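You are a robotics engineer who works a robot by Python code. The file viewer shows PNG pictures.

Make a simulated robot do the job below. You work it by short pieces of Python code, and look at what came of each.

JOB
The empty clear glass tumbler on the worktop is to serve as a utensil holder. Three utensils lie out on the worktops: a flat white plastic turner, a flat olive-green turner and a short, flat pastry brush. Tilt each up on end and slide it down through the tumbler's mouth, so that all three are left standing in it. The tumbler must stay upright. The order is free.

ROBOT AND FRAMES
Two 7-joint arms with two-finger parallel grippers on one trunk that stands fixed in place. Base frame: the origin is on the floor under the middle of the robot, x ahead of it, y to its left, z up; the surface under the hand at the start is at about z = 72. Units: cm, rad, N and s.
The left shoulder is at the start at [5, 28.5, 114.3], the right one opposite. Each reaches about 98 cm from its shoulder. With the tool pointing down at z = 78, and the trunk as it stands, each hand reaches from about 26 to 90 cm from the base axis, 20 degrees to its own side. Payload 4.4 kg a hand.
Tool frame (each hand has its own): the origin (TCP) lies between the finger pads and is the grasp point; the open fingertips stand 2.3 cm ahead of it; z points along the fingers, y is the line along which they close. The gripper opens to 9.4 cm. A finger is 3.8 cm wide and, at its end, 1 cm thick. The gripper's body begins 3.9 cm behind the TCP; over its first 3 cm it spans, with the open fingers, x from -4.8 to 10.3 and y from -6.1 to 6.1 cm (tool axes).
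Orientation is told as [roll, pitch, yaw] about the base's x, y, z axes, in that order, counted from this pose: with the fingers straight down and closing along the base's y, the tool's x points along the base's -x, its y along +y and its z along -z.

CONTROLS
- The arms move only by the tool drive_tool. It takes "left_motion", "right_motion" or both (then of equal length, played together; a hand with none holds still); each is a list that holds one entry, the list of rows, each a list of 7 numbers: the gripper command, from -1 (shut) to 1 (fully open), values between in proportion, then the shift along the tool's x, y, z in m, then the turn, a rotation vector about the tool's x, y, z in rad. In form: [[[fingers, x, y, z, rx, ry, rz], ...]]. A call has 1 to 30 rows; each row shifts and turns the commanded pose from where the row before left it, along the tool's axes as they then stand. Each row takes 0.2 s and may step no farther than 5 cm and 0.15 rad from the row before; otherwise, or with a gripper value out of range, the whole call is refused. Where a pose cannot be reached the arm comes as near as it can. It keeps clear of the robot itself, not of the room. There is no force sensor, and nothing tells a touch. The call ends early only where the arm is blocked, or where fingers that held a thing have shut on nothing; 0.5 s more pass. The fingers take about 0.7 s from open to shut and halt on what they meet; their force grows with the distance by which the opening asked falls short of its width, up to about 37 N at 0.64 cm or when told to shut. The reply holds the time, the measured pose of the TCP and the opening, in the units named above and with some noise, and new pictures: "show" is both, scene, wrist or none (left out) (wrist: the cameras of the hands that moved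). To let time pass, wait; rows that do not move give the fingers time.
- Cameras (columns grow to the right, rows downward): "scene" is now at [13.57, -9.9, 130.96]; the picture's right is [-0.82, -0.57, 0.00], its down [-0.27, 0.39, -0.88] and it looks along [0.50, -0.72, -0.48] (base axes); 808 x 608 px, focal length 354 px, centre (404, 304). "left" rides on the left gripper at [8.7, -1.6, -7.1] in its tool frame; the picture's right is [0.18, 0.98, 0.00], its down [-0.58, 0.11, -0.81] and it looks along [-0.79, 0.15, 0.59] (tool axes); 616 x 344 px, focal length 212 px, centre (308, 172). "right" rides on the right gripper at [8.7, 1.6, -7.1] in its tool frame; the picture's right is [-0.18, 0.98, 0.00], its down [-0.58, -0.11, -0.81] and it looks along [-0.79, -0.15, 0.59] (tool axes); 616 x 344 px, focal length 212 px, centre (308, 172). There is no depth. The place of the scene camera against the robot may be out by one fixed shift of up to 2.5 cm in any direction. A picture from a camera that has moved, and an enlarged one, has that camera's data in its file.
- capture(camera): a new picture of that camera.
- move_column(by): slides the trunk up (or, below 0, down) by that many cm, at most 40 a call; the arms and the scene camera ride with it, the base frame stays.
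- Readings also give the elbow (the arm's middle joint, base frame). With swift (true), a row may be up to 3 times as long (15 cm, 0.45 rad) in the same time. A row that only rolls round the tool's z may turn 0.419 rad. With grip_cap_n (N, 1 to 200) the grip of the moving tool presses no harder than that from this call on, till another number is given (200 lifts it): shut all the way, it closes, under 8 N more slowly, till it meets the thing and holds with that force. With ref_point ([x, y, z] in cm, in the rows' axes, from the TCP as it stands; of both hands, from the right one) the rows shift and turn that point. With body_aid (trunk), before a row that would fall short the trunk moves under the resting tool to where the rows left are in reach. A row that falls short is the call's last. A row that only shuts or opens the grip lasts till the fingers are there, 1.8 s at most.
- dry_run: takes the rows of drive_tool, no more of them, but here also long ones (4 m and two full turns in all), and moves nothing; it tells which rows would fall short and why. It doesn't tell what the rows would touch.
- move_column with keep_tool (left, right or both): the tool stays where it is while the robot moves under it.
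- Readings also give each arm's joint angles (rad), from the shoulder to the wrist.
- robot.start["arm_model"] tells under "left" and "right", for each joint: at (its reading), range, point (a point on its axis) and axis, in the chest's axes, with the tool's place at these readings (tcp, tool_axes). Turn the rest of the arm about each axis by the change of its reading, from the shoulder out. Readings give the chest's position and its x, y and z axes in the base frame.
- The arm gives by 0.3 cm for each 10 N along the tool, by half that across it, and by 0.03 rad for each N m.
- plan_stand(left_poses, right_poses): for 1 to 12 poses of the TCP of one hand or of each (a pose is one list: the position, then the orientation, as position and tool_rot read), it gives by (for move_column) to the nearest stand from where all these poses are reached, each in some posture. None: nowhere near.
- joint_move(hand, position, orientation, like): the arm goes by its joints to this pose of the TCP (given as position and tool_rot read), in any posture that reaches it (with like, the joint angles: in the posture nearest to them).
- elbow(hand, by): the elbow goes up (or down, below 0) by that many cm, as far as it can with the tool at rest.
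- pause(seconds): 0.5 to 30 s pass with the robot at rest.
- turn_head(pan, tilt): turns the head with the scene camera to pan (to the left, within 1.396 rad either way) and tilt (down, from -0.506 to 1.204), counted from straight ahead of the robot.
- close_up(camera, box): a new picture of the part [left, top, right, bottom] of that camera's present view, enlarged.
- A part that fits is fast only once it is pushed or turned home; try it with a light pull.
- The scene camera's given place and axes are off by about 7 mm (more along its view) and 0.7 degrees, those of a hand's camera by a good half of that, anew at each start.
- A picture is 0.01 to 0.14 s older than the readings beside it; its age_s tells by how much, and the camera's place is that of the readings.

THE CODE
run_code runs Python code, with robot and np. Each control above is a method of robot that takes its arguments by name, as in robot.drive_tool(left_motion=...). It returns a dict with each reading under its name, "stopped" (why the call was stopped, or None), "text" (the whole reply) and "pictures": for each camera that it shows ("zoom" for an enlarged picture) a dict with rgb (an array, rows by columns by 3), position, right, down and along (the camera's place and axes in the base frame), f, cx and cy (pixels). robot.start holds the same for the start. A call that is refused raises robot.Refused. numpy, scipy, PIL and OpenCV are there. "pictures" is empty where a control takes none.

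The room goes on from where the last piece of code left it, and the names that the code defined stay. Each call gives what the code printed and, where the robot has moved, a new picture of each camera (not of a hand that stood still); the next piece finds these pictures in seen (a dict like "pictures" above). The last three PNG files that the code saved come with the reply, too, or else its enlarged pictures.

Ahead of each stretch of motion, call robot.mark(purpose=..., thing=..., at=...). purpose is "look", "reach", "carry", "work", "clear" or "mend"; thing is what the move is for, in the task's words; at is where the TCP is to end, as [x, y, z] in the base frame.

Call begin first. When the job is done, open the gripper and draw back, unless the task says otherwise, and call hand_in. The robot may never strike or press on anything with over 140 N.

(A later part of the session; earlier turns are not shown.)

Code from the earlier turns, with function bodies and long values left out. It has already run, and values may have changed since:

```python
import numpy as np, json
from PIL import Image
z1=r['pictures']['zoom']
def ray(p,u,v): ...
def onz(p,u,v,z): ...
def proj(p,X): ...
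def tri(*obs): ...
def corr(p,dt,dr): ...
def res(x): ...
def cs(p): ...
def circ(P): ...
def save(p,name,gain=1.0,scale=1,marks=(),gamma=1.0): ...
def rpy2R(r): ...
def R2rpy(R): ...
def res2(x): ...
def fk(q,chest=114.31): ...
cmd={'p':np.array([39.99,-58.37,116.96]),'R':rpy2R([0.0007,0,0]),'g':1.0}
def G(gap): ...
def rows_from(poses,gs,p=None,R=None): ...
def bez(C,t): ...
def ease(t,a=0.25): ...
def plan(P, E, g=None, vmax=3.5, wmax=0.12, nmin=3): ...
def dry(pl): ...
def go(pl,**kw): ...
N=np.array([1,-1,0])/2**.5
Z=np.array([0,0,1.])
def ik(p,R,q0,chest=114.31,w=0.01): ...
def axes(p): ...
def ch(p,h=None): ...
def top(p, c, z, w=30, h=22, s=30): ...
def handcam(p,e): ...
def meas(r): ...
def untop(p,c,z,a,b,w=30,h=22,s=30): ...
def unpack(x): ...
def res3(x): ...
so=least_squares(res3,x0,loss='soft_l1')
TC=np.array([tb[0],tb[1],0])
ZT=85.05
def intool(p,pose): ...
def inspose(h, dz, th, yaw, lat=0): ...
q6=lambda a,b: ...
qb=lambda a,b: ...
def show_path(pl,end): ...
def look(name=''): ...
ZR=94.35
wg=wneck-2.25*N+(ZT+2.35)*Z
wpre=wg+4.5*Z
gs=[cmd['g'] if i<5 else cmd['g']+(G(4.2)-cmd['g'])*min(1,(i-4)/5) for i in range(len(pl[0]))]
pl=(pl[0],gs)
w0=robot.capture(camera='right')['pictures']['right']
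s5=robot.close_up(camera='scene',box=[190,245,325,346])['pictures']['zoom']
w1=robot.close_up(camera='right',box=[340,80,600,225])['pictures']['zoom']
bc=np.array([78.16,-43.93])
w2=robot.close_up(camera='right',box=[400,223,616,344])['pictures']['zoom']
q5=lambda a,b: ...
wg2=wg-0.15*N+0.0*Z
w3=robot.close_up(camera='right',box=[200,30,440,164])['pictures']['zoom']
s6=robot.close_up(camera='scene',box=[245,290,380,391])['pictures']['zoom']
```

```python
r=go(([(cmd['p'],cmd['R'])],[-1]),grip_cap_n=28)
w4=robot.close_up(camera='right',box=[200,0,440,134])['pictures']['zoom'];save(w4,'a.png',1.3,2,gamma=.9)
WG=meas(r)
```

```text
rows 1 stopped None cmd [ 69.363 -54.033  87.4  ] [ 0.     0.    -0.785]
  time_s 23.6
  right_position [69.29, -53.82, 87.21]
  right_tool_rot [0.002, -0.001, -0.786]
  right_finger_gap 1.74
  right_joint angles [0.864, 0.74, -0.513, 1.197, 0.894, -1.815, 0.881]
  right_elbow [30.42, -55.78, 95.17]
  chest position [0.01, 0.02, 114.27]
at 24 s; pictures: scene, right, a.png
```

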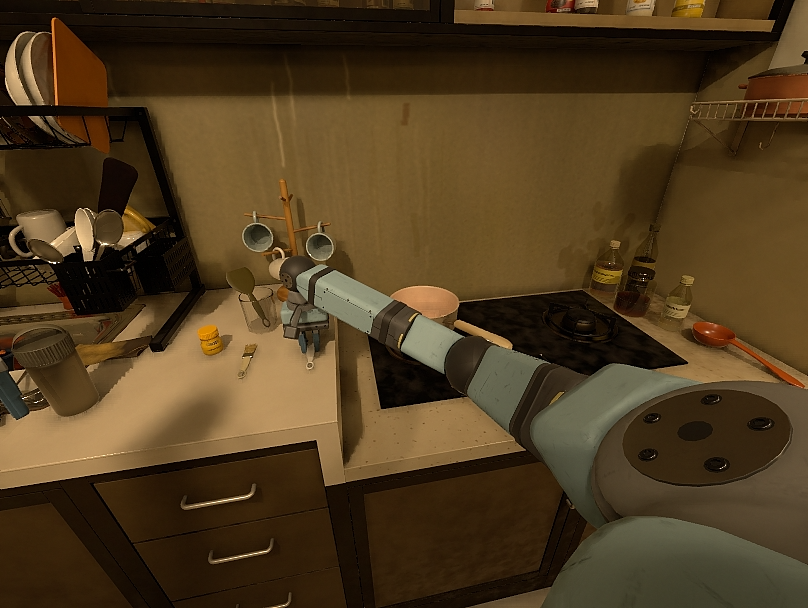

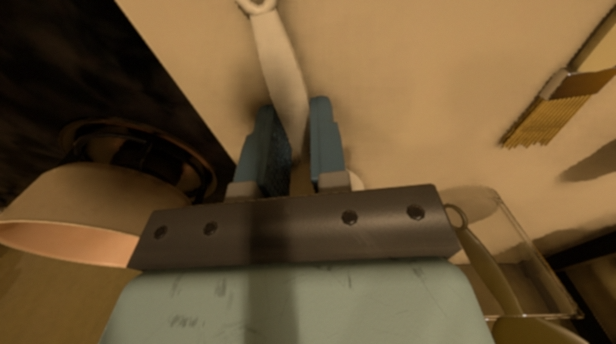

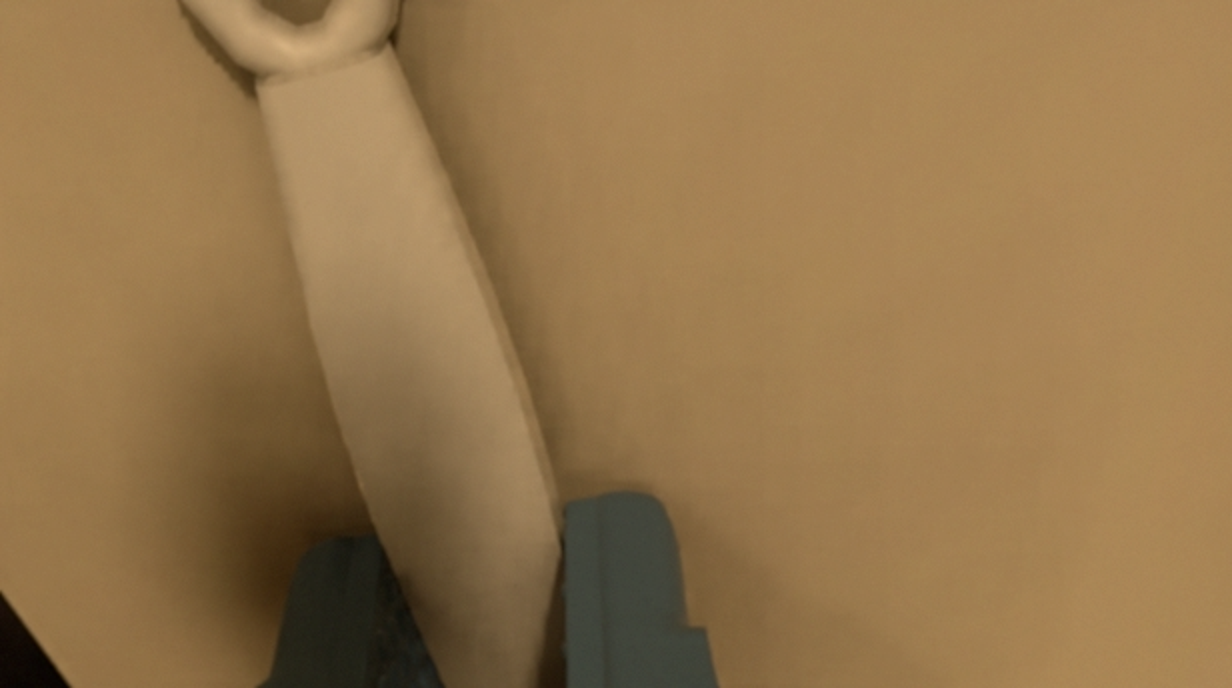

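```python
from scipy.spatial import cKDTree
an=np.linspace(0,2*np.pi,120)
glass=np.vstack([TC+z*Z+(3.45+(z-ZT)/9.3*.45)*np.c_[np.cos(an),np.sin(an),0*an] for z in np.linspace(ZT,ZR,30)])
def flat(Lh,Lb,wb,wh=0.9):
    P=[]
    for s in np.arange(0,Lh+Lb+.01,.3):
        w=(0.4 if s<.3 else wh) if s<Lh else max(.65,wb*np.sin(min((s-Lh)/Lb/.6,1)*np.pi/2)**.7)
        P+=[(s,y) for y in np.linspace(-w,w,max(3,int(w*5)))]
    return np.array(P)
ax=np.array([93.18,-54.24,99.05])-[84.03,-53.42,87.36];ax/=np.linalg.norm(ax);ay=np.cross(Z,ax);ay/=np.linalg.norm(ay)
o=flat(9.3,7.1,3.25);olive=np.array([84.03,-53.42,87.36])+(o[:,:1]-1.3)*ax+o[:,1:]*ay
obst={'glass':(cKDTree(glass),.15),'olive':(cKDTree(olive),.22),'peg':(cKDTree(np.linspace([91.45,-61.2,101.2],[92.6,-71.8,100],20)),.4),'wmug':(cKDTree([[90,-67,96],[93,-66.5,96]]),3.5),'bmug':(cKDTree([[97.3,-64.3,103.8]]),4.5),'jar':(cKDTree([[86.8,-41,z] for z in(86,88,90)]),2.6)}
def boxp(x,y,z,n=6): return np.array(np.meshgrid(np.linspace(*x,n),np.linspace(*y,n*2),np.linspace(*z,n))).reshape(3,-1).T
def handpts(gap): return np.vstack([boxp((-1.9,1.9),(s*gap/2,s*(gap/2+1.3)),(-3.9,2.3)) for s in(1,-1)]+[boxp((-2.7,2.7),(-5,5),(-9.5,-3.9)),boxp((8.3,11.6),(0,3.6),(-10,-6.3))])
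def clear(pl,held=None,gap=2):
    for nm,P in(('hand',handpts(gap)),('held',held)):
        if P is None: continue
        print(nm,{k:(lambda d:(round(float(min(d)),1),int(np.argmin(d))))([t.query(p+P@R.T)[0].min()-rr for p,R in pl[0]]) for k,(t,rr) in obst.items()},'lowest',np.round([(p+P@R.T)[:,2].min()-ZT for p,R in pl[0]],1))
o=flat(11.2,7.95,3.7);wh=np.c_[8.42-o[:,0],o[:,1],np.full(len(o),2.0)]
pw,ew=inspose(1.05,0.35,np.radians(28),-0.09)
p0=cmd['p'];e0=[0,0,-np.pi/4]
pl=plan([p0+10*Z,p0+[5,0,21],pw+[2,0,17],pw+[1.8,-.15,7],pw],[[0,-.1,-.75],[0,-.9,-.2],ew,ew,ew],vmax=2.6,wmax=0.12)
show_path(pl,[8.42,0,2.0]);clear(pl,wh);dry(pl)
```

```text
[ 69.364 -54.033  87.64 ] [ 0.    -0.003 -0.784] end [-23.3   6.   -8.7] cam [-24.6   9.    0.3]
[ 69.382 -54.033  88.36 ] [ 0.    -0.012 -0.78 ] end [-23.3   6.   -8.1] cam [-24.7   9.    0.9]
[ 69.458 -54.033  89.558] [ 0.    -0.033 -0.769] end [-23.3   5.9  -7.1] cam [-24.8   9.    1.8]
[ 69.665 -54.033  91.226] [-0.    -0.073 -0.746] end [-23.1   5.7  -5.7] cam [-25.   9.   3.]
[ 70.105 -54.034  93.341] [ 0.    -0.137 -0.707] end [-22.8   5.3  -4.1] cam [-25.2   9.    4.4]
[ 70.854 -54.036  95.731] [-0.    -0.224 -0.652] end [-22.    4.8  -2.4] cam [-25.2   8.7   5.7]
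[ 71.853 -54.04   98.031] [ 0.   -0.32 -0.59] end [-21.    4.2  -0.9] cam [-25.    8.3   6.7]
[ 73.038 -54.045 100.125] [ 0.    -0.417 -0.526] end [-19.6   3.5   0.5] cam [-24.5   7.8   7.6]
[ 74.399 -54.052 102.037] [ 0.    -0.515 -0.462] end [-18.    2.9   1.8] cam [-23.8   7.1   8.2]
[ 75.95  -54.061 103.779] [ 0.    -0.612 -0.398] end [-16.1   2.3   3. ] cam [-22.6   6.3   8.6]
[ 77.718 -54.074 105.33 ] [-0.    -0.709 -0.334] end [-13.8   1.7   4. ] cam [-21.1   5.5   8.9]
[ 79.741 -54.09  106.62 ] [ 0.    -0.806 -0.27 ] end [-11.2   1.2   4.8] cam [-19.1   4.6   8.9]
[ 82.077 -54.111 107.459] [ 0.    -0.903 -0.206] end [-8.2  0.8  5.3] cam [-16.7   3.8   8.5]
[ 84.567 -54.139 107.346] [ 0.    -0.991 -0.149] end [-5.1  0.4  4.9] cam [-13.9   3.    7.3]
[ 86.465 -54.163 105.767] [ 0.    -1.049 -0.111] end [-2.7  0.2  3.1] cam [-11.8   2.5   5. ]
[ 87.224 -54.17  103.397] [-0.    -1.073 -0.096] end [-1.8  0.2  0.7] cam [-10.9   2.3   2.4]
[ 87.277 -54.162 101.24 ] [ 0.    -1.08  -0.091] end [-1.6  0.2 -1.5] cam [-10.8   2.2   0.1]
[ 87.085 -54.147  99.57 ] [ 0.    -1.082 -0.09 ] end [-1.8  0.2 -3.2] cam [-11.    2.2  -1.6]
[ 86.859 -54.13   98.391] [ 0.    -1.082 -0.09 ] end [-2.   0.2 -4.3] cam [-11.2   2.2  -2.7]
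[ 86.696 -54.117  97.69 ] [-0.    -1.082 -0.09 ] end [-2.2  0.2 -5. ] cam [-11.4   2.2  -3.4]
[ 86.637 -54.112  97.457] [ 0.    -1.082 -0.09 ] end [-2.3  0.2 -5.3] cam [-11.5   2.2  -3.7]
hand {'glass': (1.3, 20), 'olive': (1.3, 20), 'peg': (4.4, 16), 'wmug': (7.0, 20), 'bmug': (6.1, 15), 'jar': (8.6, 20)} lowest [ 0.3  1.   2.1  3.7  5.8  8.  10.2 12.2 14.  15.8 17.3 17.6 17.2 16.
 13.8 11.2  8.9  7.2  6.1  5.4  5.1]
held {'glass': (1.2, 20), 'olive': (0.5, 20), 'peg': (2.9, 20), 'wmug': (7.1, 20), 'bmug': (3.1, 20), 'jar': (9.6, 20)} lowest [ 0.6  1.2  2.2  3.6  5.2  6.9  8.4  9.8 11.1 12.3 13.3 14.1 14.6 14.2
 12.4 10.   7.8  6.1  5.   4.3  4. ]
every row is in reach
at 24 s; pictures: scene
```

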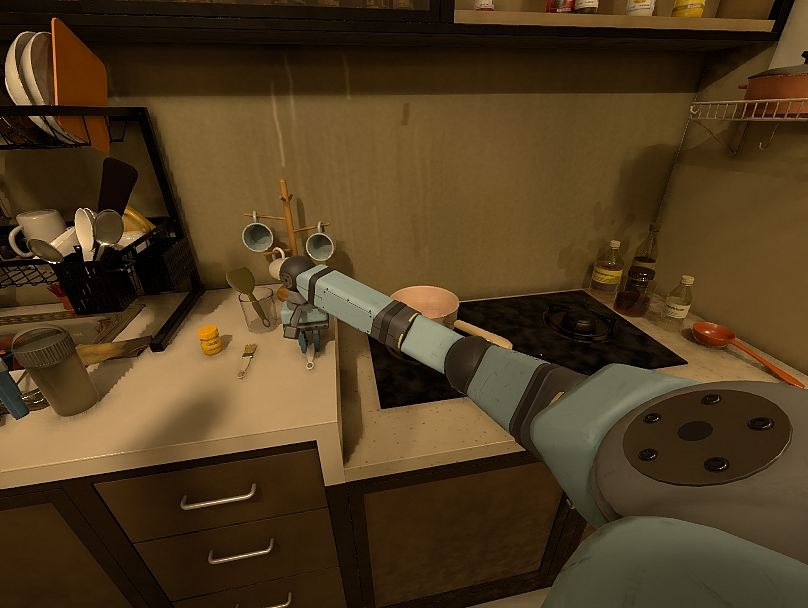

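```python
pw,ew=inspose(1.15,0.35,np.radians(28),-0.09,0.4)
pl=plan([p0+10*Z,p0+[5,0,20],pw+[2.3,0,16.5],pw+[2.0,-.15,7],pw],[[0,-.1,-.75],[0,-.9,-.2],ew,ew,ew],vmax=2.6,wmax=0.12)
clear(pl,wh)
robot.mark(purpose='carry',thing='flat white plastic turner',at=[float(v) for v in pw])
r=go(pl);v3=look()
```

```text
hand {'glass': (0.9, 20), 'olive': (1.3, 20), 'peg': (4.7, 16), 'wmug': (7.4, 20), 'bmug': (6.2, 15), 'jar': (8.3, 20)} lowest [ 0.3  1.   2.1  3.7  5.7  7.9 10.  11.9 13.7 15.3 16.8 17.1 16.8 15.8
 13.7 11.1  8.9  7.2  6.   5.4  5.1]
held {'glass': (1.1, 20), 'olive': (0.4, 20), 'peg': (3.3, 20), 'wmug': (7.4, 20), 'bmug': (3.3, 20), 'jar': (9.2, 20)} lowest [ 0.6  1.2  2.2  3.5  5.1  6.7  8.2  9.5 10.7 11.8 12.8 13.6 14.1 13.9
 12.3  9.9  7.8  6.1  5.   4.3  4. ]
rows 21 stopped None cmd [ 86.772 -53.723  97.457] [ 0.    -1.082 -0.09 ]
  time_s 28.1
  right_position [86.73, -53.7, 97.45]
  right_tool_rot [0.0, -1.081, -0.091]
  right_finger_gap 1.74
  right_joint angles [0.965, 0.681, -0.569, 1.091, 0.648, -0.752, 0.25]
  right_elbow [33.1, -53.96, 96.54]
  chest position [0.01, 0.02, 114.31]
at 28 s; pictures: scene, right, a.png, b.png, c.png
```

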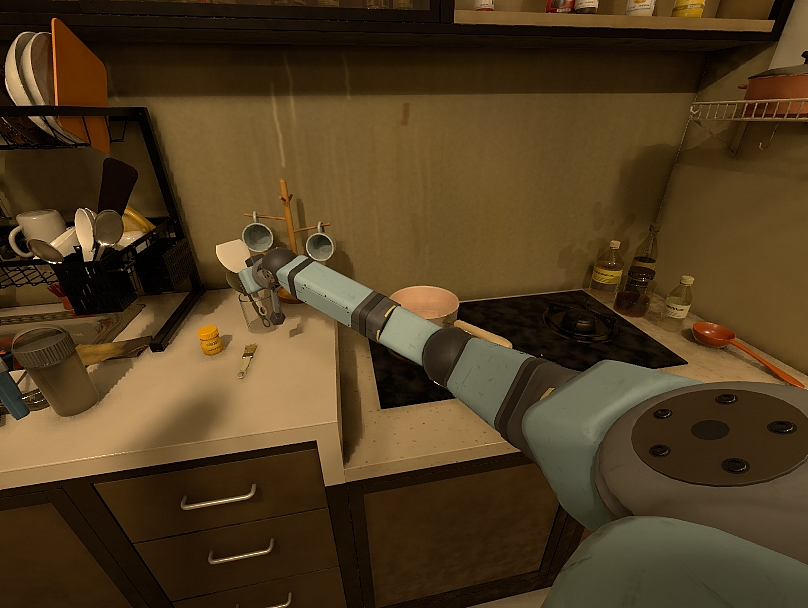

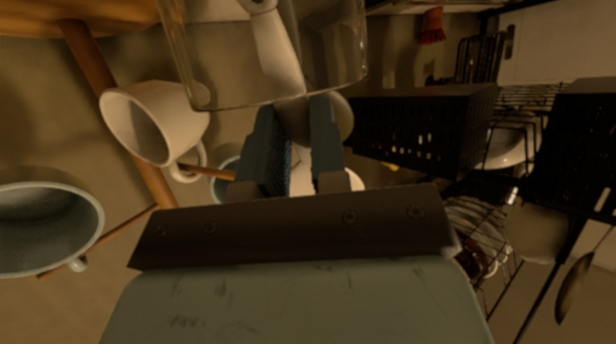

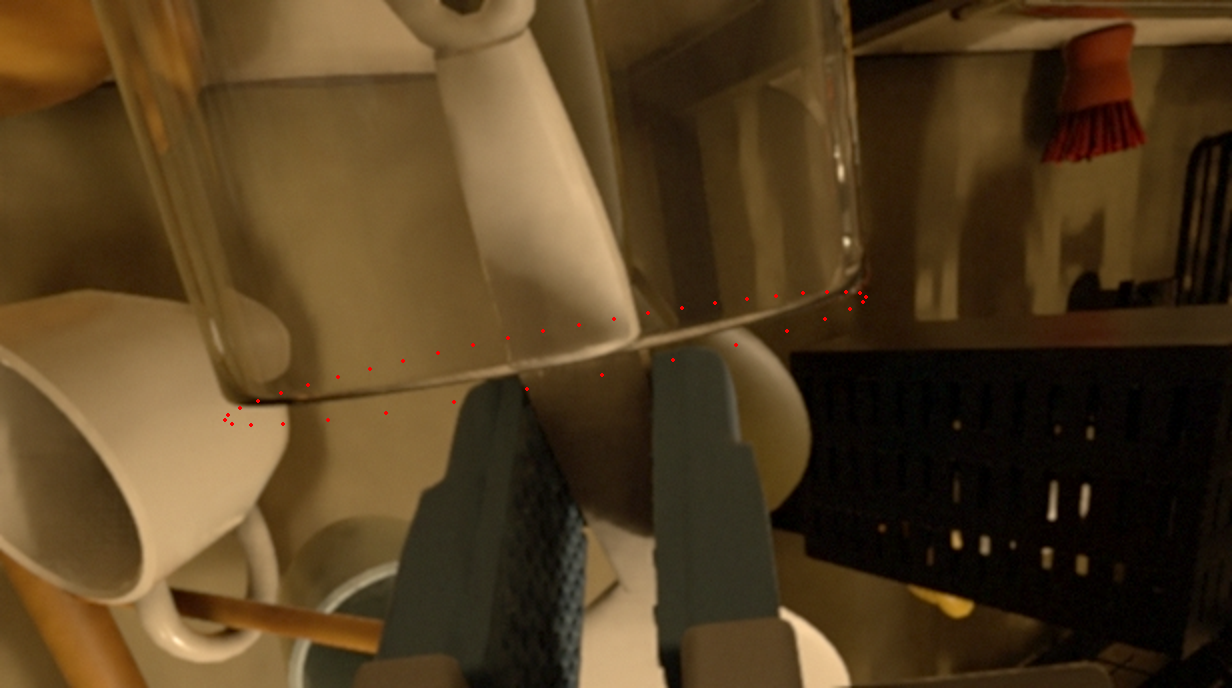

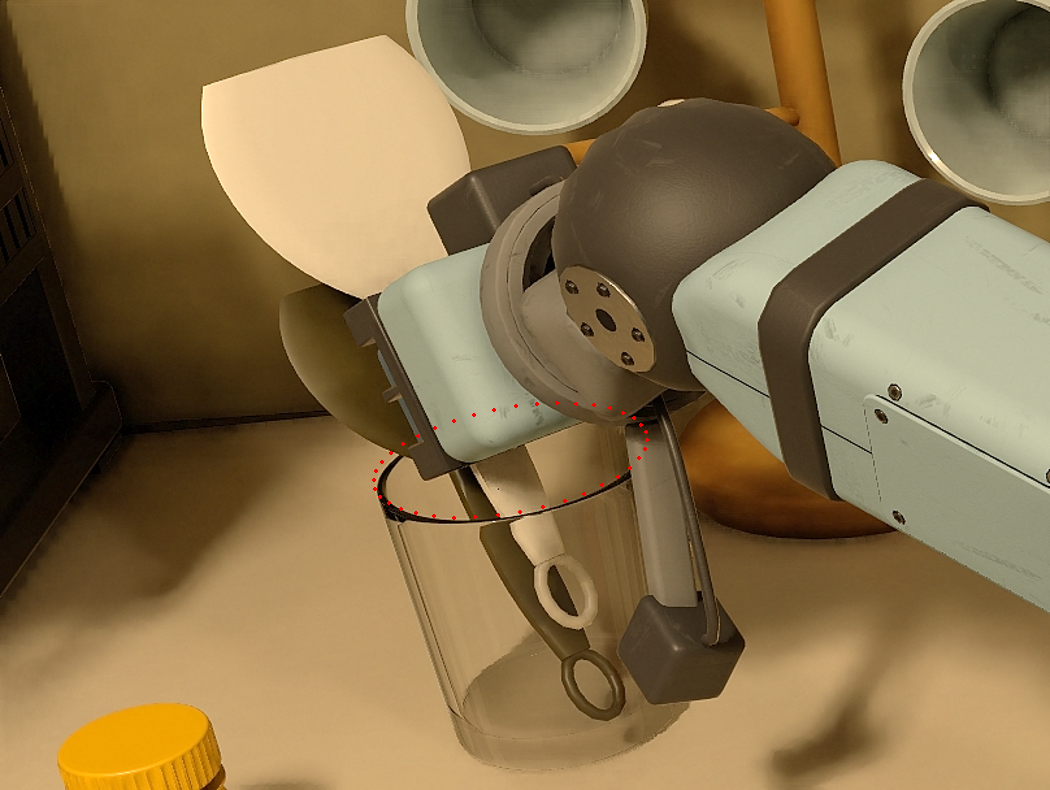

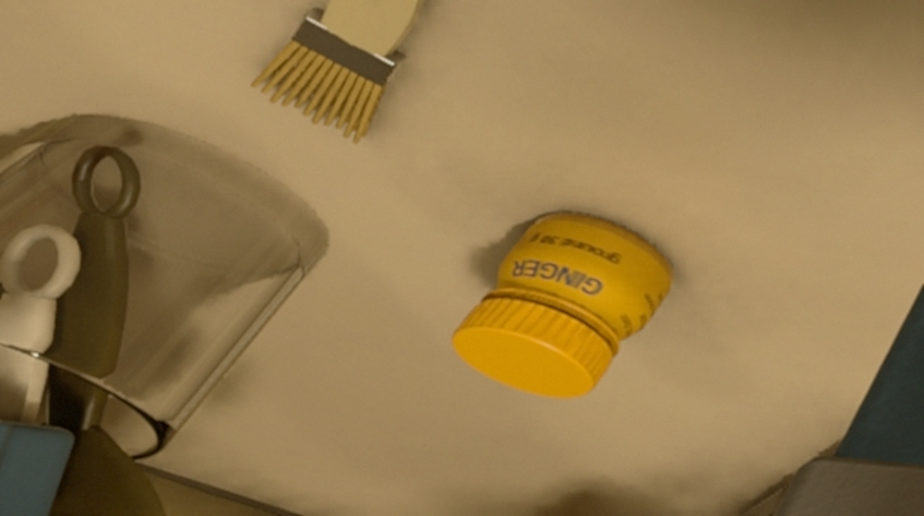

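```python
ZR=94.25
robot.mark(purpose='clear',thing='flat white plastic turner',at=[80.0,-52.0,99.5])
gaps=[2.2,2.8,3.6,4.4,5.2]
r=go(([(cmd['p'],cmd['R'])]*len(gaps),[G(g) for g in gaps]))
v4=look()
```

```text
rows 5 stopped None cmd [ 86.772 -53.723  97.457] [ 0.    -1.082 -0.09 ]
  time_s 30.3
  right_position [86.73, -53.69, 97.48]
  right_tool_rot [0.0, -1.081, -0.091]
  right_finger_gap 5.22
  right_joint angles [0.965, 0.681, -0.569, 1.091, 0.648, -0.752, 0.25]
  right_elbow [33.62, -53.7, 96.85]
  chest position [0.01, 0.02, 114.31]
at 30 s; pictures: scene, right, a.png, b.png, c.png
```

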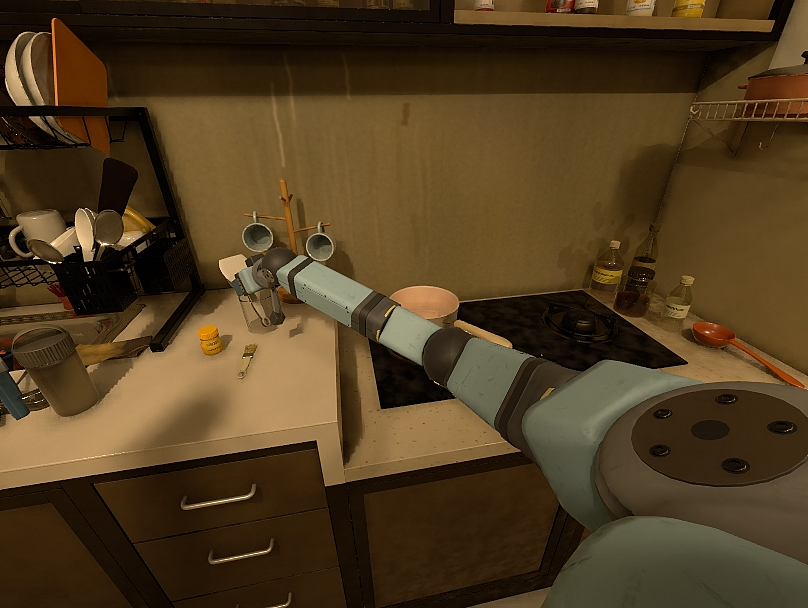

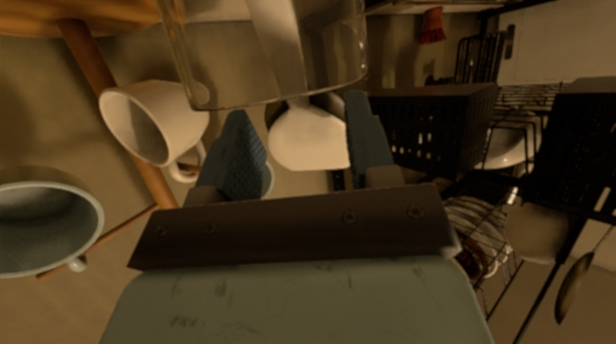

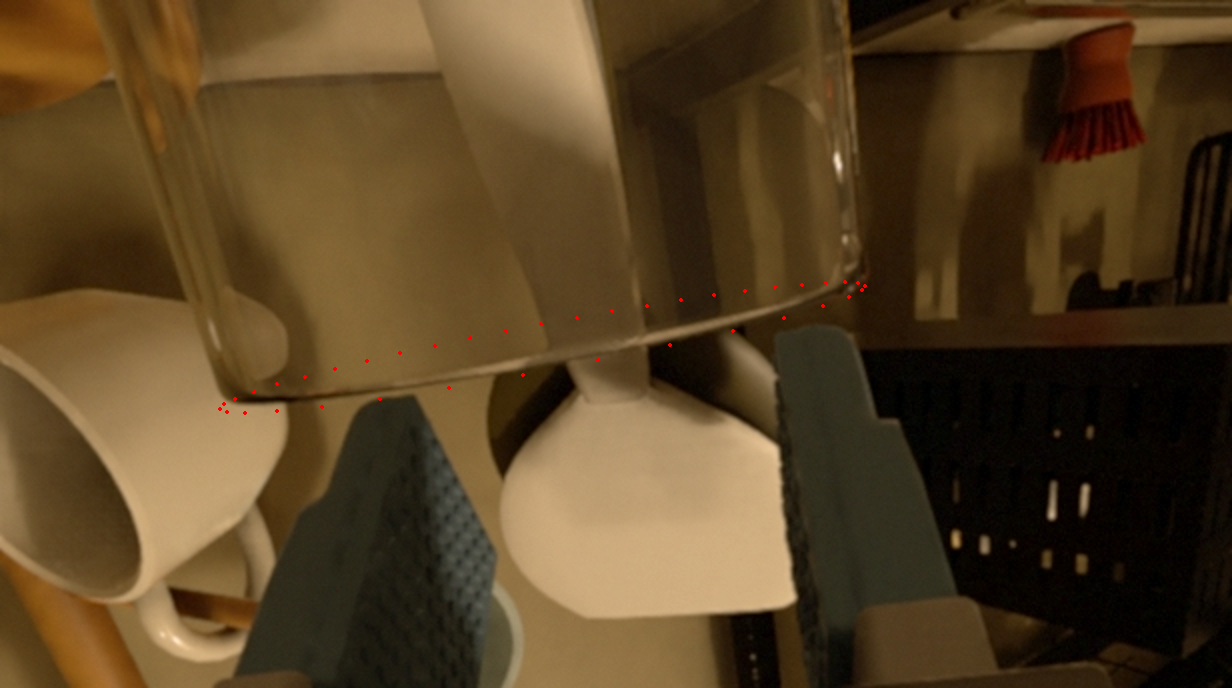

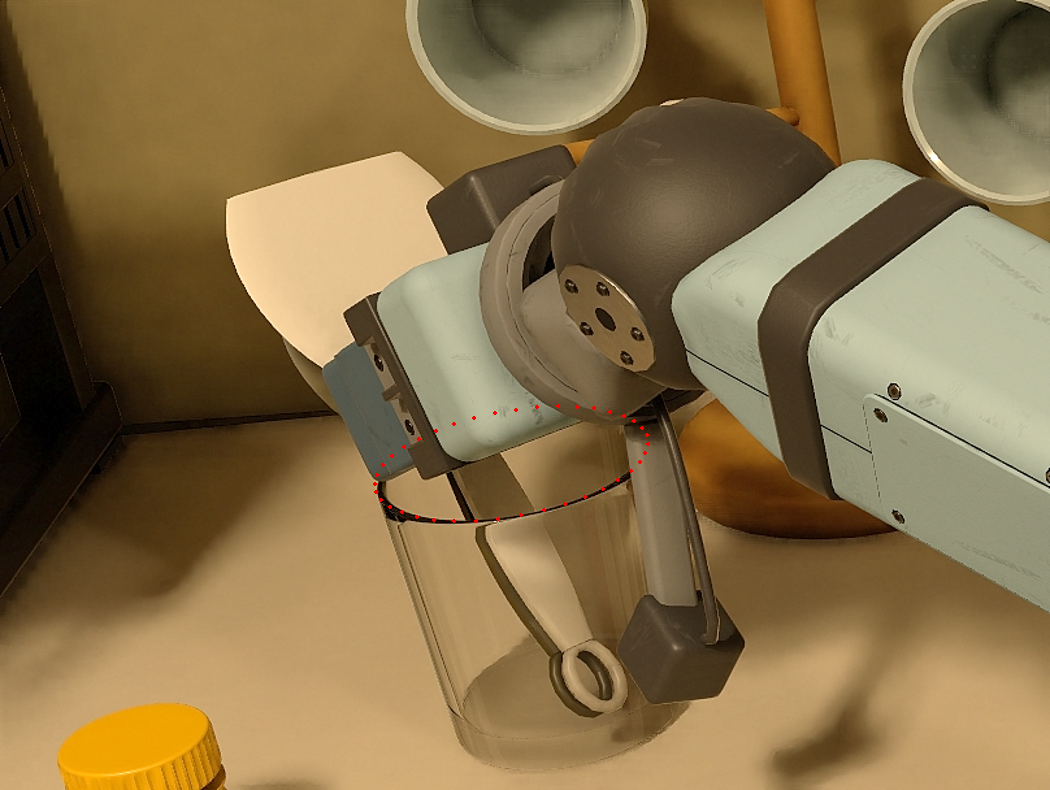

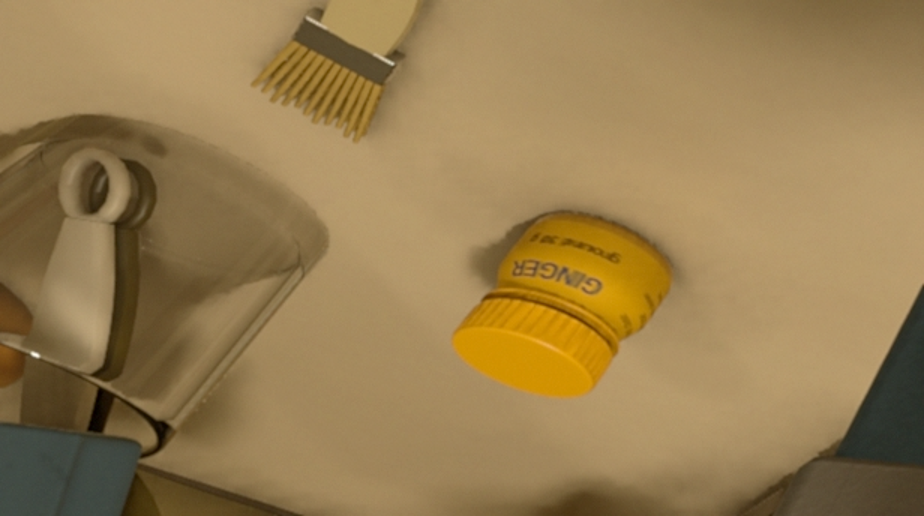

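```python
nrm=np.cross(ax,ay);nrm*=np.sign(nrm[2])
o=flat(11.2,7.95,3.7);white=np.array([84.03,-53.42,87.36])+.5*nrm+(o[:,:1]-1.2)*ax+o[:,1:]*ay
obst['white']=(cKDTree(white),.28)
bg=np.array([78.16,-43.93,87.45])+0.2*N
bpre=bg+4.5*Z-0.6*N
p0=cmd['p']
pl=plan([p0+[-5,.5,3.5],[77.5,-45,100.5],bpre],[[0,-1.0,-0.13],[0,-0.15,-0.7],[0,0,-np.pi/4]],g=G(4.6),vmax=2.8,wmax=0.13)
show_path(pl,[1.9,0,2.3]);clear(pl,gap=5.2);dry(pl)
clear(([(bg,rpy2R(e0))],[0]),gap=4.4)
```

```text
[ 86.447 -53.68   97.68 ] [ 0.    -1.076 -0.093] end [0.8 0.3 0.7] cam [-11.7   2.7  -3.3]
[ 85.464 -53.419  98.291] [-0.    -1.043 -0.112] end [-0.2  0.6  1.2] cam [-12.8   3.2  -2.3]
[ 84.082 -52.736  98.974] [-0.    -0.966 -0.161] end [-1.8  1.3  1.9] cam [-14.5   4.5  -0.7]
[ 82.795 -51.777  99.384] [ 0.    -0.862 -0.228] end [-3.4  2.2  2.2] cam [-16.1   6.4   1. ]
[ 81.751 -50.769  99.507] [ 0.    -0.754 -0.298] end [-4.8  3.3  2.3] cam [-17.1   8.3   2.6]
[ 80.876 -49.754  99.415] [ 0.    -0.646 -0.369] end [-6.   4.4  2.2] cam [-17.8  10.3   3.9]
[ 80.117 -48.734  99.127] [-0.    -0.538 -0.439] end [-7.   5.6  1.9] cam [-18.2  12.2   5. ]
[ 79.452 -47.711  98.636] [-0.   -0.43 -0.51] end [-7.9  6.8  1.5] cam [-18.3  13.9   6. ]
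[ 78.871 -46.686  97.902] [ 0.    -0.322 -0.58 ] end [-8.8  8.   0.9] cam [-18.1  15.6   6.7]
[ 78.378 -45.66   96.833] [ 0.    -0.214 -0.651] end [-9.4  9.3 -0.1] cam [-17.7  17.1   7. ]
[ 78.008 -44.67   95.265] [ 0.    -0.11  -0.718] end [-10.   10.5  -1.5] cam [-17.   18.3   6.7]
[ 77.861 -43.989  93.497] [ 0.    -0.037 -0.763] end [-10.2  11.4  -3.1] cam [-16.5  19.1   5.8]
[ 77.863 -43.715  92.34 ] [-0.    -0.007 -0.781] end [-10.2  11.7  -4.2] cam [-16.1  19.3   5. ]
[ 77.877 -43.647  91.95 ] [ 0.     0.    -0.785] end [-10.2  11.8  -4.6] cam [-16.1  19.4   4.7]
hand {'glass': (0.4, 0), 'olive': (1.9, 0), 'peg': (4.7, 0), 'wmug': (5.9, 0), 'bmug': (7.4, 0), 'jar': (2.4, 13), 'white': (1.7, 0)} lowest [ 5.4  6.4  8.   9.6 11.1 11.4 11.1 10.7 10.1  9.1  7.7  6.1  5.   4.6]
every row is in reach
hand {'glass': (6.3, 0), 'olive': (7.5, 0), 'peg': (18.8, 0), 'wmug': (18.5, 0), 'bmug': (21.5, 0), 'jar': (1.0, 0), 'white': (7.2, 0)} lowest [0.1]
at 30 s; pictures: scene
```

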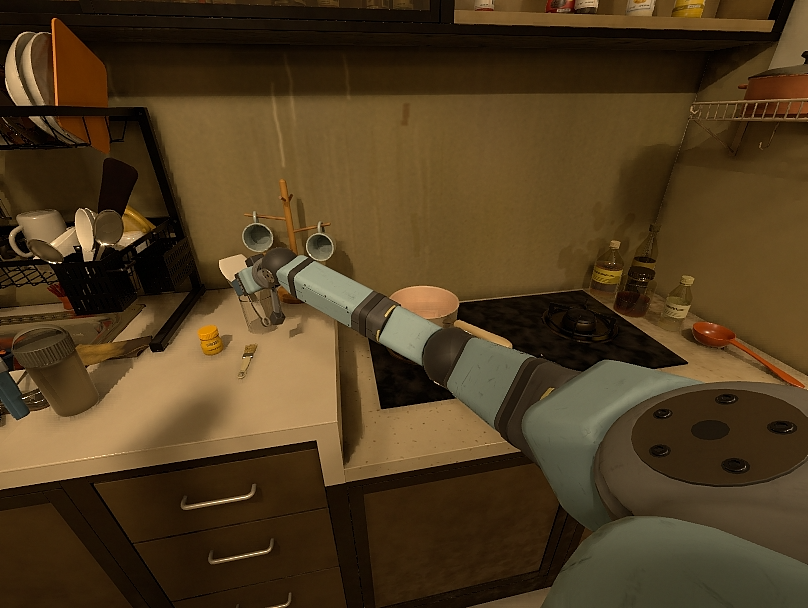

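```python
pl=plan([p0+[-5,.5,3.8],[77.3,-45,103],bg+6*Z-.8*N,bg+2.5*Z,bg],[[0,-1.0,-0.13],[0,-0.1,-0.72],e0,e0,e0],g=G(4.6),vmax=2.6,wmax=0.13)
clear(pl,gap=5.0)
print(np.array([p-bg for p,R in pl[0][-6:]]))
assert 'every row' in robot.dry_run(right_motion=[rows_from(*pl)])['text']
P=handpts(5.0);assert min(obst[k][0].query(p+P@R.T)[0].min()-obst[k][1] for k in obst for p,R in pl[0][1:])>0.7
robot.mark(purpose='reach',thing='short, flat pastry brush',at=[float(v) for v in bg])
r=go(pl)
k1=robot.close_up(camera='right',box=[170,30,470,198])['pictures']['zoom'];save(k1,'a.png',1.3,2,gamma=.9)
s7=robot.close_up(camera='scene',box=[180,285,315,386])['pictures']['zoom'];save(s7,'b.png',1.5,1.3,gamma=.8)
l7=robot.close_up(camera='left',box=[0,60,210,178])['pictures']['zoom'];save(l7,'c.png',1.4,1.5,gamma=.8)
```

```text
hand {'glass': (0.4, 0), 'olive': (1.8, 0), 'peg': (4.7, 0), 'wmug': (6.0, 0), 'bmug': (7.4, 0), 'jar': (1.0, 16), 'white': (1.6, 0)} lowest [ 5.3  6.1  7.4  9.1 10.7 11.9 11.8 11.5 11.  10.2  8.9  6.9  4.7  2.7
  1.3  0.4  0.1]
[[-0.116 -0.663  7.   ]
 [-0.187 -0.135  4.62 ]
 [-0.116  0.028  2.602]
 [-0.035  0.024  1.157]
 [-0.003  0.003  0.289]
 [ 0.     0.     0.   ]]
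rows 17 stopped None cmd [ 78.301 -44.071  87.45 ] [ 0.     0.    -0.785]
  time_s 34.1
  right_position [78.29, -44.0, 87.45]
  right_tool_rot [0.0, -0.004, -0.783]
  right_finger_gap 4.62
  right_joint angles [1.047, 0.457, -0.543, 0.899, 0.707, -1.782, 0.871]
  right_elbow [38.77, -46.19, 96.5]
  chest position [0.01, -0.04, 114.28]
at 34 s; pictures: scene, right, a.png, b.png, c.png
```

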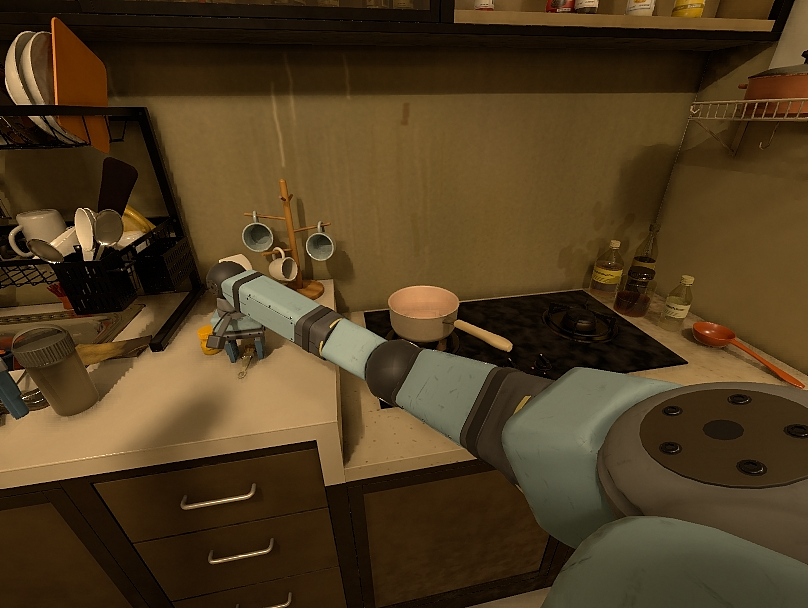

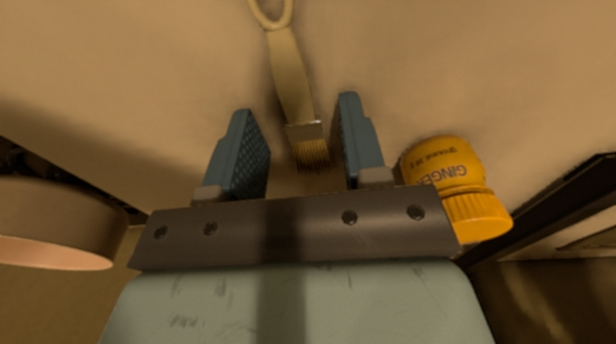

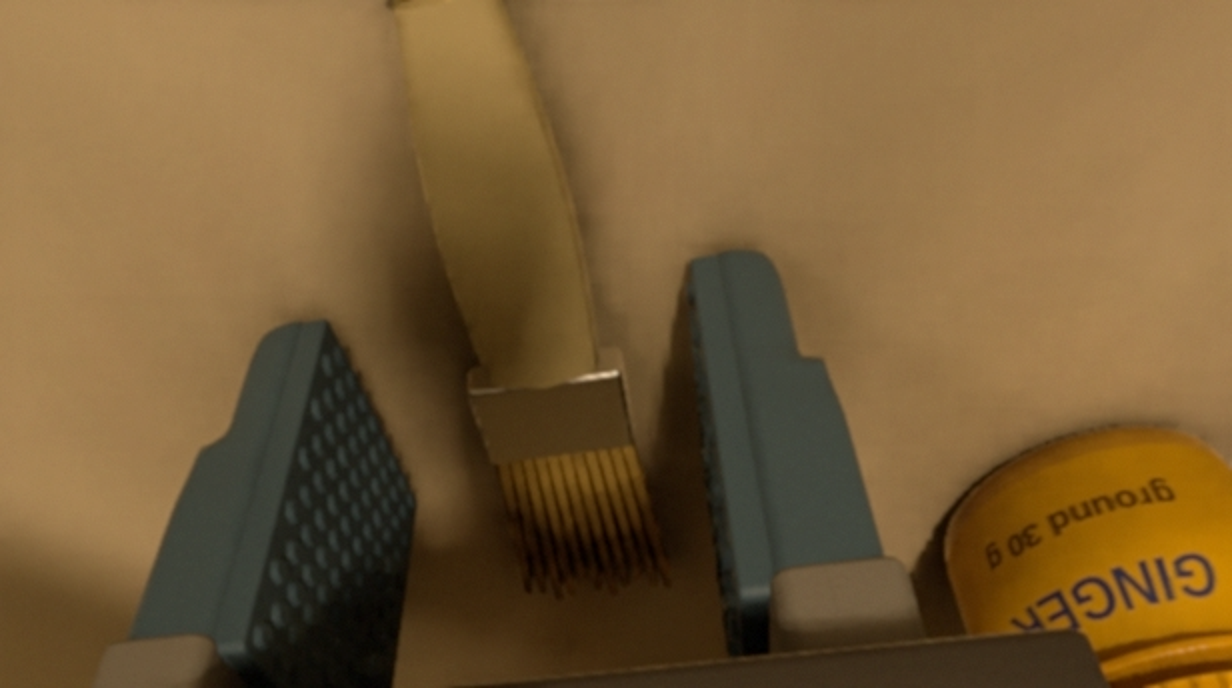

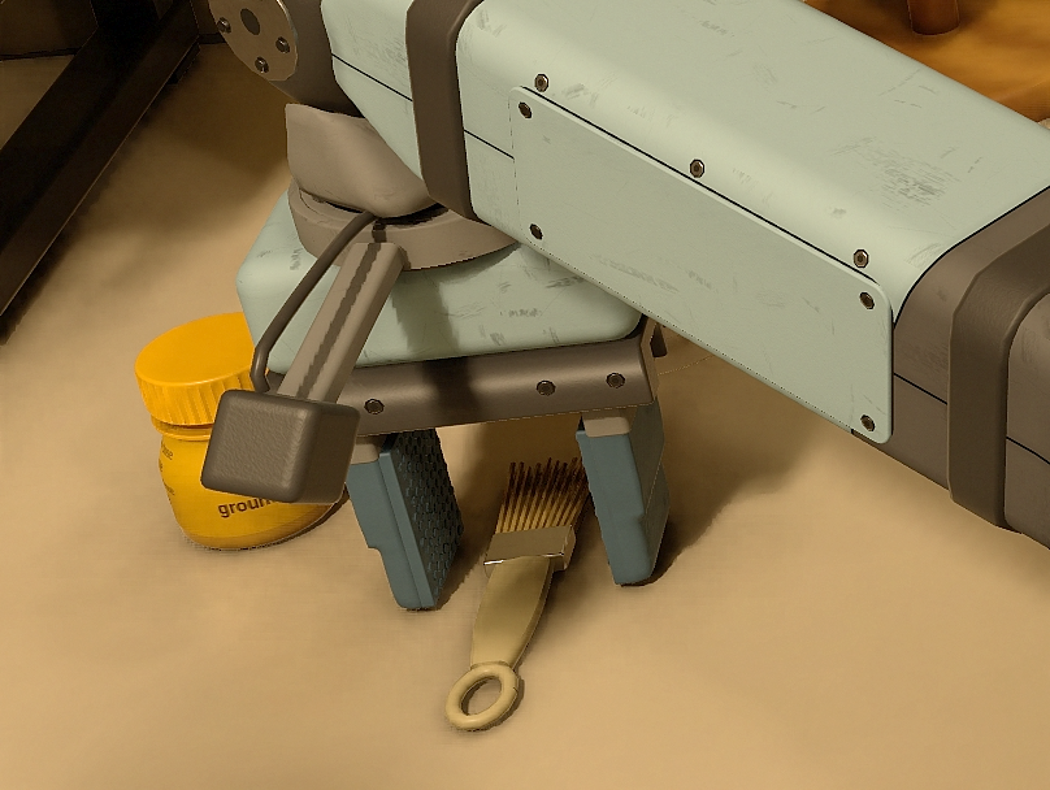

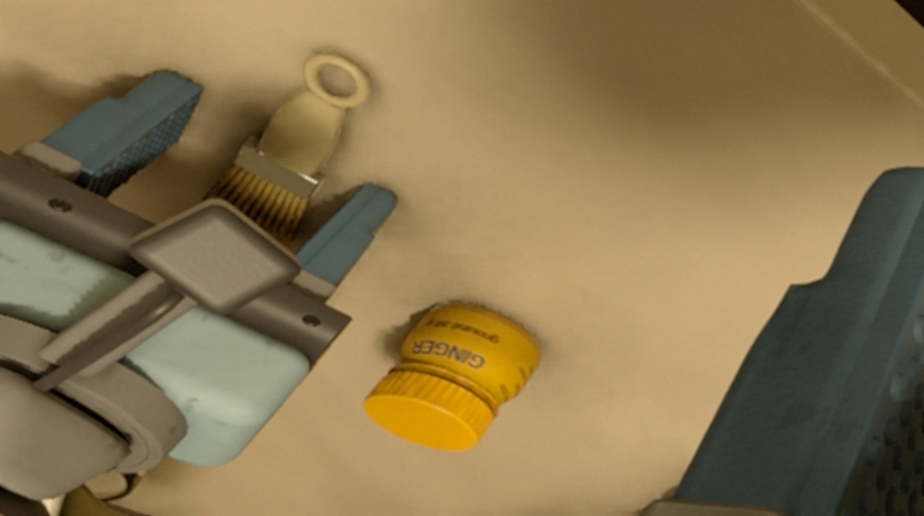

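```python
r=go(([(cmd['p'],cmd['R'])],[-1]),grip_cap_n=25)
BG=meas(r)
k2=robot.close_up(camera='right',box=[170,0,490,180])['pictures']['zoom'];save(k2,'a.png',1.3,2,gamma=.9)
q=cs(v4[1]);qq=ch(v4[0])
print('white tl',tri((q,228/1.3,199/1.3),(qq,790/2,608/2)),'tr',tri((q,401/1.3,152/1.3),(qq,586/2,617/2)))
CL=unpack(so.x)[1];ql=corr(v4[2],CL[:3],CL[3:])
print('white ring',tri((q,595/1.3,677/1.3),(ql,96/1.5,186/1.5)),'olive ring before',tri((q,593/1.3,686/1.3),(ql,106/1.5,181/1.5)),'olive ring now',tri((q,581/1.3,682/1.3),(ql,124/1.5,193/1.5)))
```

```text
rows 1 stopped None cmd [ 78.301 -44.071  87.45 ] [ 0.     0.    -0.785]
  time_s 35.4
  right_position [78.29, -43.99, 87.46]
  right_tool_rot [0.0, -0.004, -0.783]
  right_finger_gap 2.31
  right_joint angles [1.047, 0.457, -0.543, 0.899, 0.707, -1.782, 0.873]
  right_elbow [38.77, -46.19, 96.5]
  chest position [0.01, -0.04, 114.28]
white tl (array([ 94.69, -51.67, 102.13]), [0.05, 0.05]) tr (array([ 94.46, -57.23, 101.9 ]), [0.1, 0.1])
white ring (array([ 83.77, -53.42,  87.77]), [0.04, 0.04]) olive ring before (array([ 83.72, -53.25,  87.55]), [0.05, 0.05]) olive ring now (array([ 84.3 , -53.23,  87.49]), [0.03, 0.03])
at 35 s; pictures: scene, right, a.png
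```

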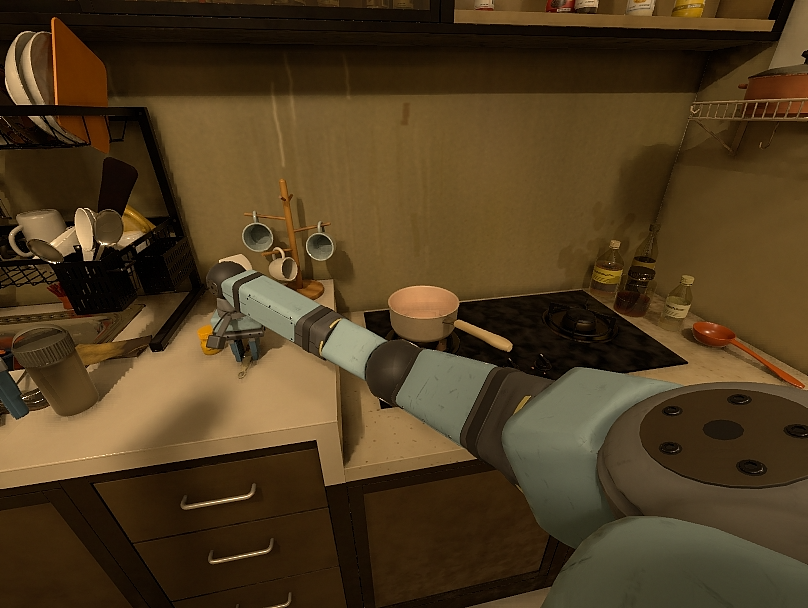

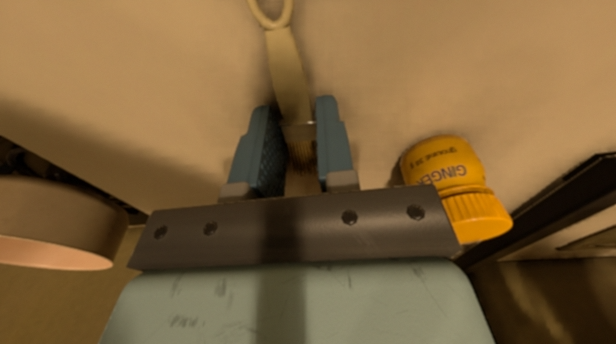

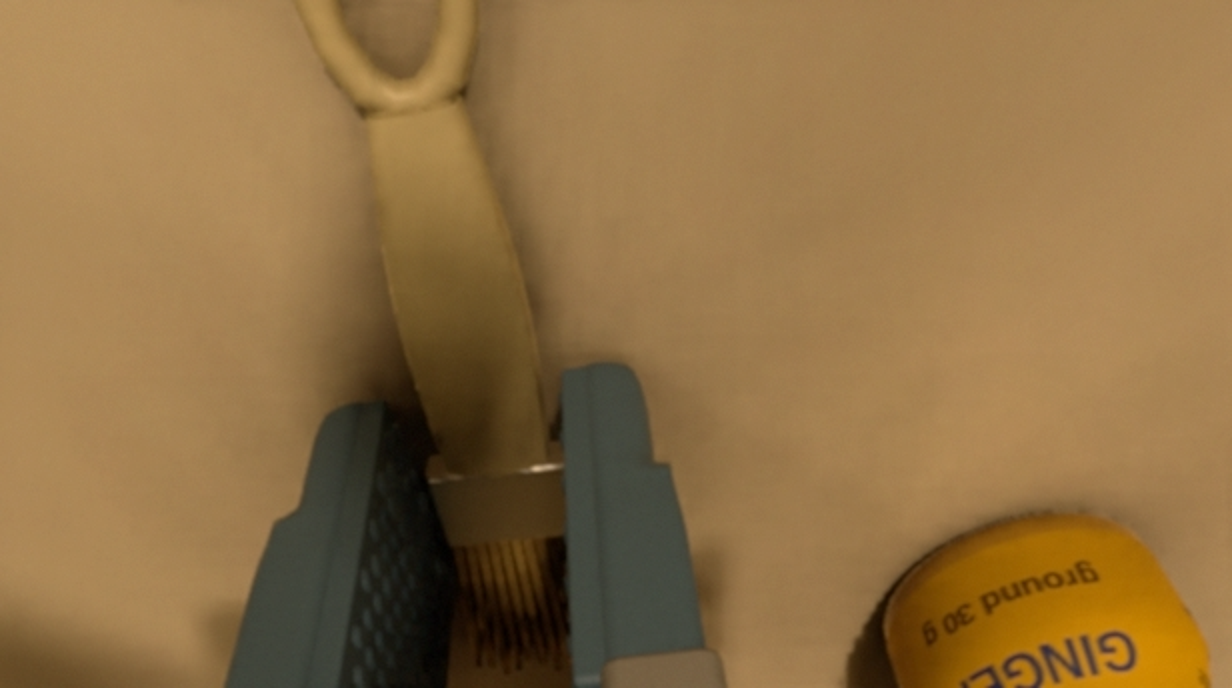

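```python
def model(ring,tip,o):
    ring=np.array(ring);a=np.array(tip)-ring;a/=np.linalg.norm(a);b=np.cross(Z,a);b/=np.linalg.norm(b)
    return ring+(o[:,:1]-1.35)*a+o[:,1:]*b
obst['white']=(cKDTree(model([84.0,-53.55,87.7],[94.57,-54.45,102.0],flat(11.2,7.95,3.7))),.1)
obst['olive']=(cKDTree(model([84.55,-53.4,87.35],[93.0,-54.24,99.2],flat(9.3,7.1,3.25))),.1)
o=flat(7.4,5.0,1.3,0.87);bh=np.c_[8.2-o[:,0],o[:,1],np.full(len(o),2.0)]
pb,eb=inspose(0.9,0.4,np.radians(19),-0.09,-1.8)
p0=cmd['p']
pl=plan([p0+10*Z-1*N,p0+[1,-3,19],pb+[1.6,0,15],pb+[1.3,-.1,7],pb],[[0,-.1,-.75],[0,-1.0,-.2],eb,eb,eb],vmax=2.6,wmax=0.12)
show_path(pl,[8.2,0,2.0]);clear(pl,bh,2.3);dry(pl);clear((pl[0][-1:],[0]),gap=4.5)
```

```text
[ 78.285 -44.055  87.692] [ 0.    -0.003 -0.784] end [-14.2  15.9  -8.6] cam [-15.7  19.    0.4]
[ 78.242 -44.019  88.418] [ 0.    -0.013 -0.78 ] end [-14.3  15.9  -7.9] cam [-15.8  19.    1. ]
[ 78.196 -44.002  89.632] [ 0.    -0.036 -0.768] end [-14.4  15.8  -6.9] cam [-16.1  19.1   2. ]
[ 78.189 -44.069  91.33 ] [ 0.    -0.083 -0.744] end [-14.4  15.5  -5.6] cam [-16.5  19.    3.1]
[ 78.295 -44.317  93.499] [-0.    -0.162 -0.7  ] end [-14.4  14.8  -4. ] cam [-17.1  18.7   4.3]
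[ 78.56  -44.781  95.751] [ 0.    -0.263 -0.642] end [-14.1  13.8  -2.6] cam [-17.7  18.    5.3]
[ 78.936 -45.367  97.694] [ 0.    -0.365 -0.583] end [-13.6  12.6  -1.4] cam [-18.1  17.    5.9]
[ 79.41  -46.058  99.437] [-0.    -0.467 -0.524] end [-12.9  11.3  -0.3] cam [-18.3  15.8   6.3]
[ 79.978 -46.85  101.027] [-0.    -0.569 -0.466] end [-12.    9.9   0.7] cam [-18.2  14.3   6.5]
[ 80.644 -47.749 102.483] [ 0.    -0.671 -0.407] end [-10.8   8.4   1.6] cam [-17.8  12.7   6.6]
[ 81.416 -48.762 103.799] [ 0.    -0.773 -0.348] end [-9.5  6.9  2.4] cam [-17.2  10.9   6.6]
[ 82.305 -49.907 104.943] [-0.    -0.876 -0.29 ] end [-8.   5.3  3.1] cam [-16.2   9.    6.4]
[ 83.331 -51.211 105.832] [-0.    -0.978 -0.232] end [-6.2  3.6  3.7] cam [-15.    6.9   6. ]
[ 84.524 -52.729 106.246] [ 0.    -1.081 -0.175] end [-4.3  1.8  3.8] cam [-13.4   4.6   5.2]
[ 85.831 -54.469 105.419] [-0.    -1.178 -0.122] end [-2.2 -0.2  2.8] cam [-11.5   2.2   3.3]
[ 86.419 -55.467 103.203] [ 0.    -1.224 -0.098] end [-1.2 -1.3  0.6] cam [-10.6   0.9   0.6]
[ 86.424 -55.783 101.044] [-0.    -1.236 -0.092] end [-1.1 -1.6 -1.6] cam [-10.5   0.5  -1.7]
[ 86.256 -55.859  99.354] [-0.    -1.239 -0.09 ] end [-1.2 -1.7 -3.3] cam [-10.7   0.4  -3.4]
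[ 86.078 -55.865  98.152] [-0.    -1.239 -0.09 ] end [-1.4 -1.7 -4.5] cam [-10.8   0.4  -4.6]
[ 85.954 -55.857  97.434] [ 0.    -1.239 -0.09 ] end [-1.5 -1.7 -5.2] cam [-11.    0.4  -5.3]
[ 85.91  -55.854  97.195] [ 0.    -1.239 -0.09 ] end [-1.6 -1.7 -5.5] cam [-11.    0.4  -5.6]
hand {'glass': (0.2, 20), 'olive': (1.6, 20), 'peg': (3.4, 16), 'wmug': (5.3, 20), 'bmug': (5.8, 16), 'jar': (1.1, 0), 'white': (1.1, 20)} lowest [ 0.3  1.   2.2  3.8  5.9  8.   9.8 11.5 13.  14.5 15.2 15.  14.7 13.9
 12.1  9.4  7.1  5.4  4.2  3.5  3.2]
held {'glass': (0.5, 20), 'olive': (0.5, 20), 'peg': (4.0, 18), 'wmug': (6.6, 20), 'bmug': (5.9, 16), 'jar': (4.2, 3), 'white': (0.3, 20)} lowest [ 0.6  1.3  2.3  3.6  5.2  6.6  7.8  8.9  9.9 10.8 11.6 12.3 12.9 13.
 12.   9.8  7.6  5.9  4.7  4.   3.7]
every row is in reach
hand {'glass': (0.2, 0), 'olive': (1.6, 0), 'peg': (4.1, 0), 'wmug': (4.2, 0), 'bmug': (7.0, 0), 'jar': (9.6, 0), 'white': (1.1, 0)} lowest [3.2]
at 35 s; pictures: scene
```

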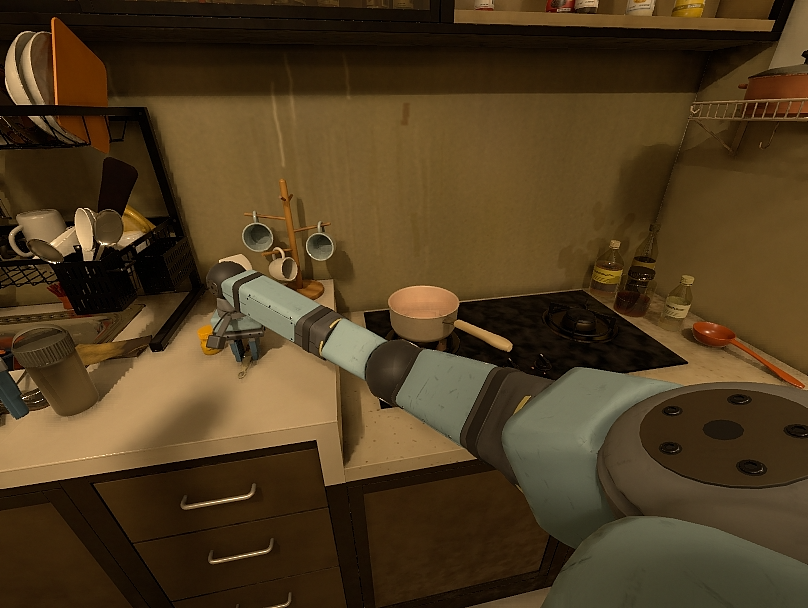

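```python
robot.mark(purpose='carry',thing='short, flat pastry brush',at=[float(v) for v in pb])
r=go(pl);v5=look()
```

```text
rows 21 stopped None cmd [ 85.91  -55.854  97.195] [ 0.    -1.239 -0.09 ]
  time_s 39.8
  right_position [85.74, -55.66, 97.28]
  right_tool_rot [-0.003, -1.238, -0.091]
  right_finger_gap 2.3
  right_joint angles [0.89, 0.719, -0.539, 1.127, 0.59, -0.567, 0.3]
  right_elbow [31.33, -55.27, 95.54]
  chest position [-0.03, 0.04, 114.36]
at 40 s; pictures: scene, right, a.png, b.png, c.png
```

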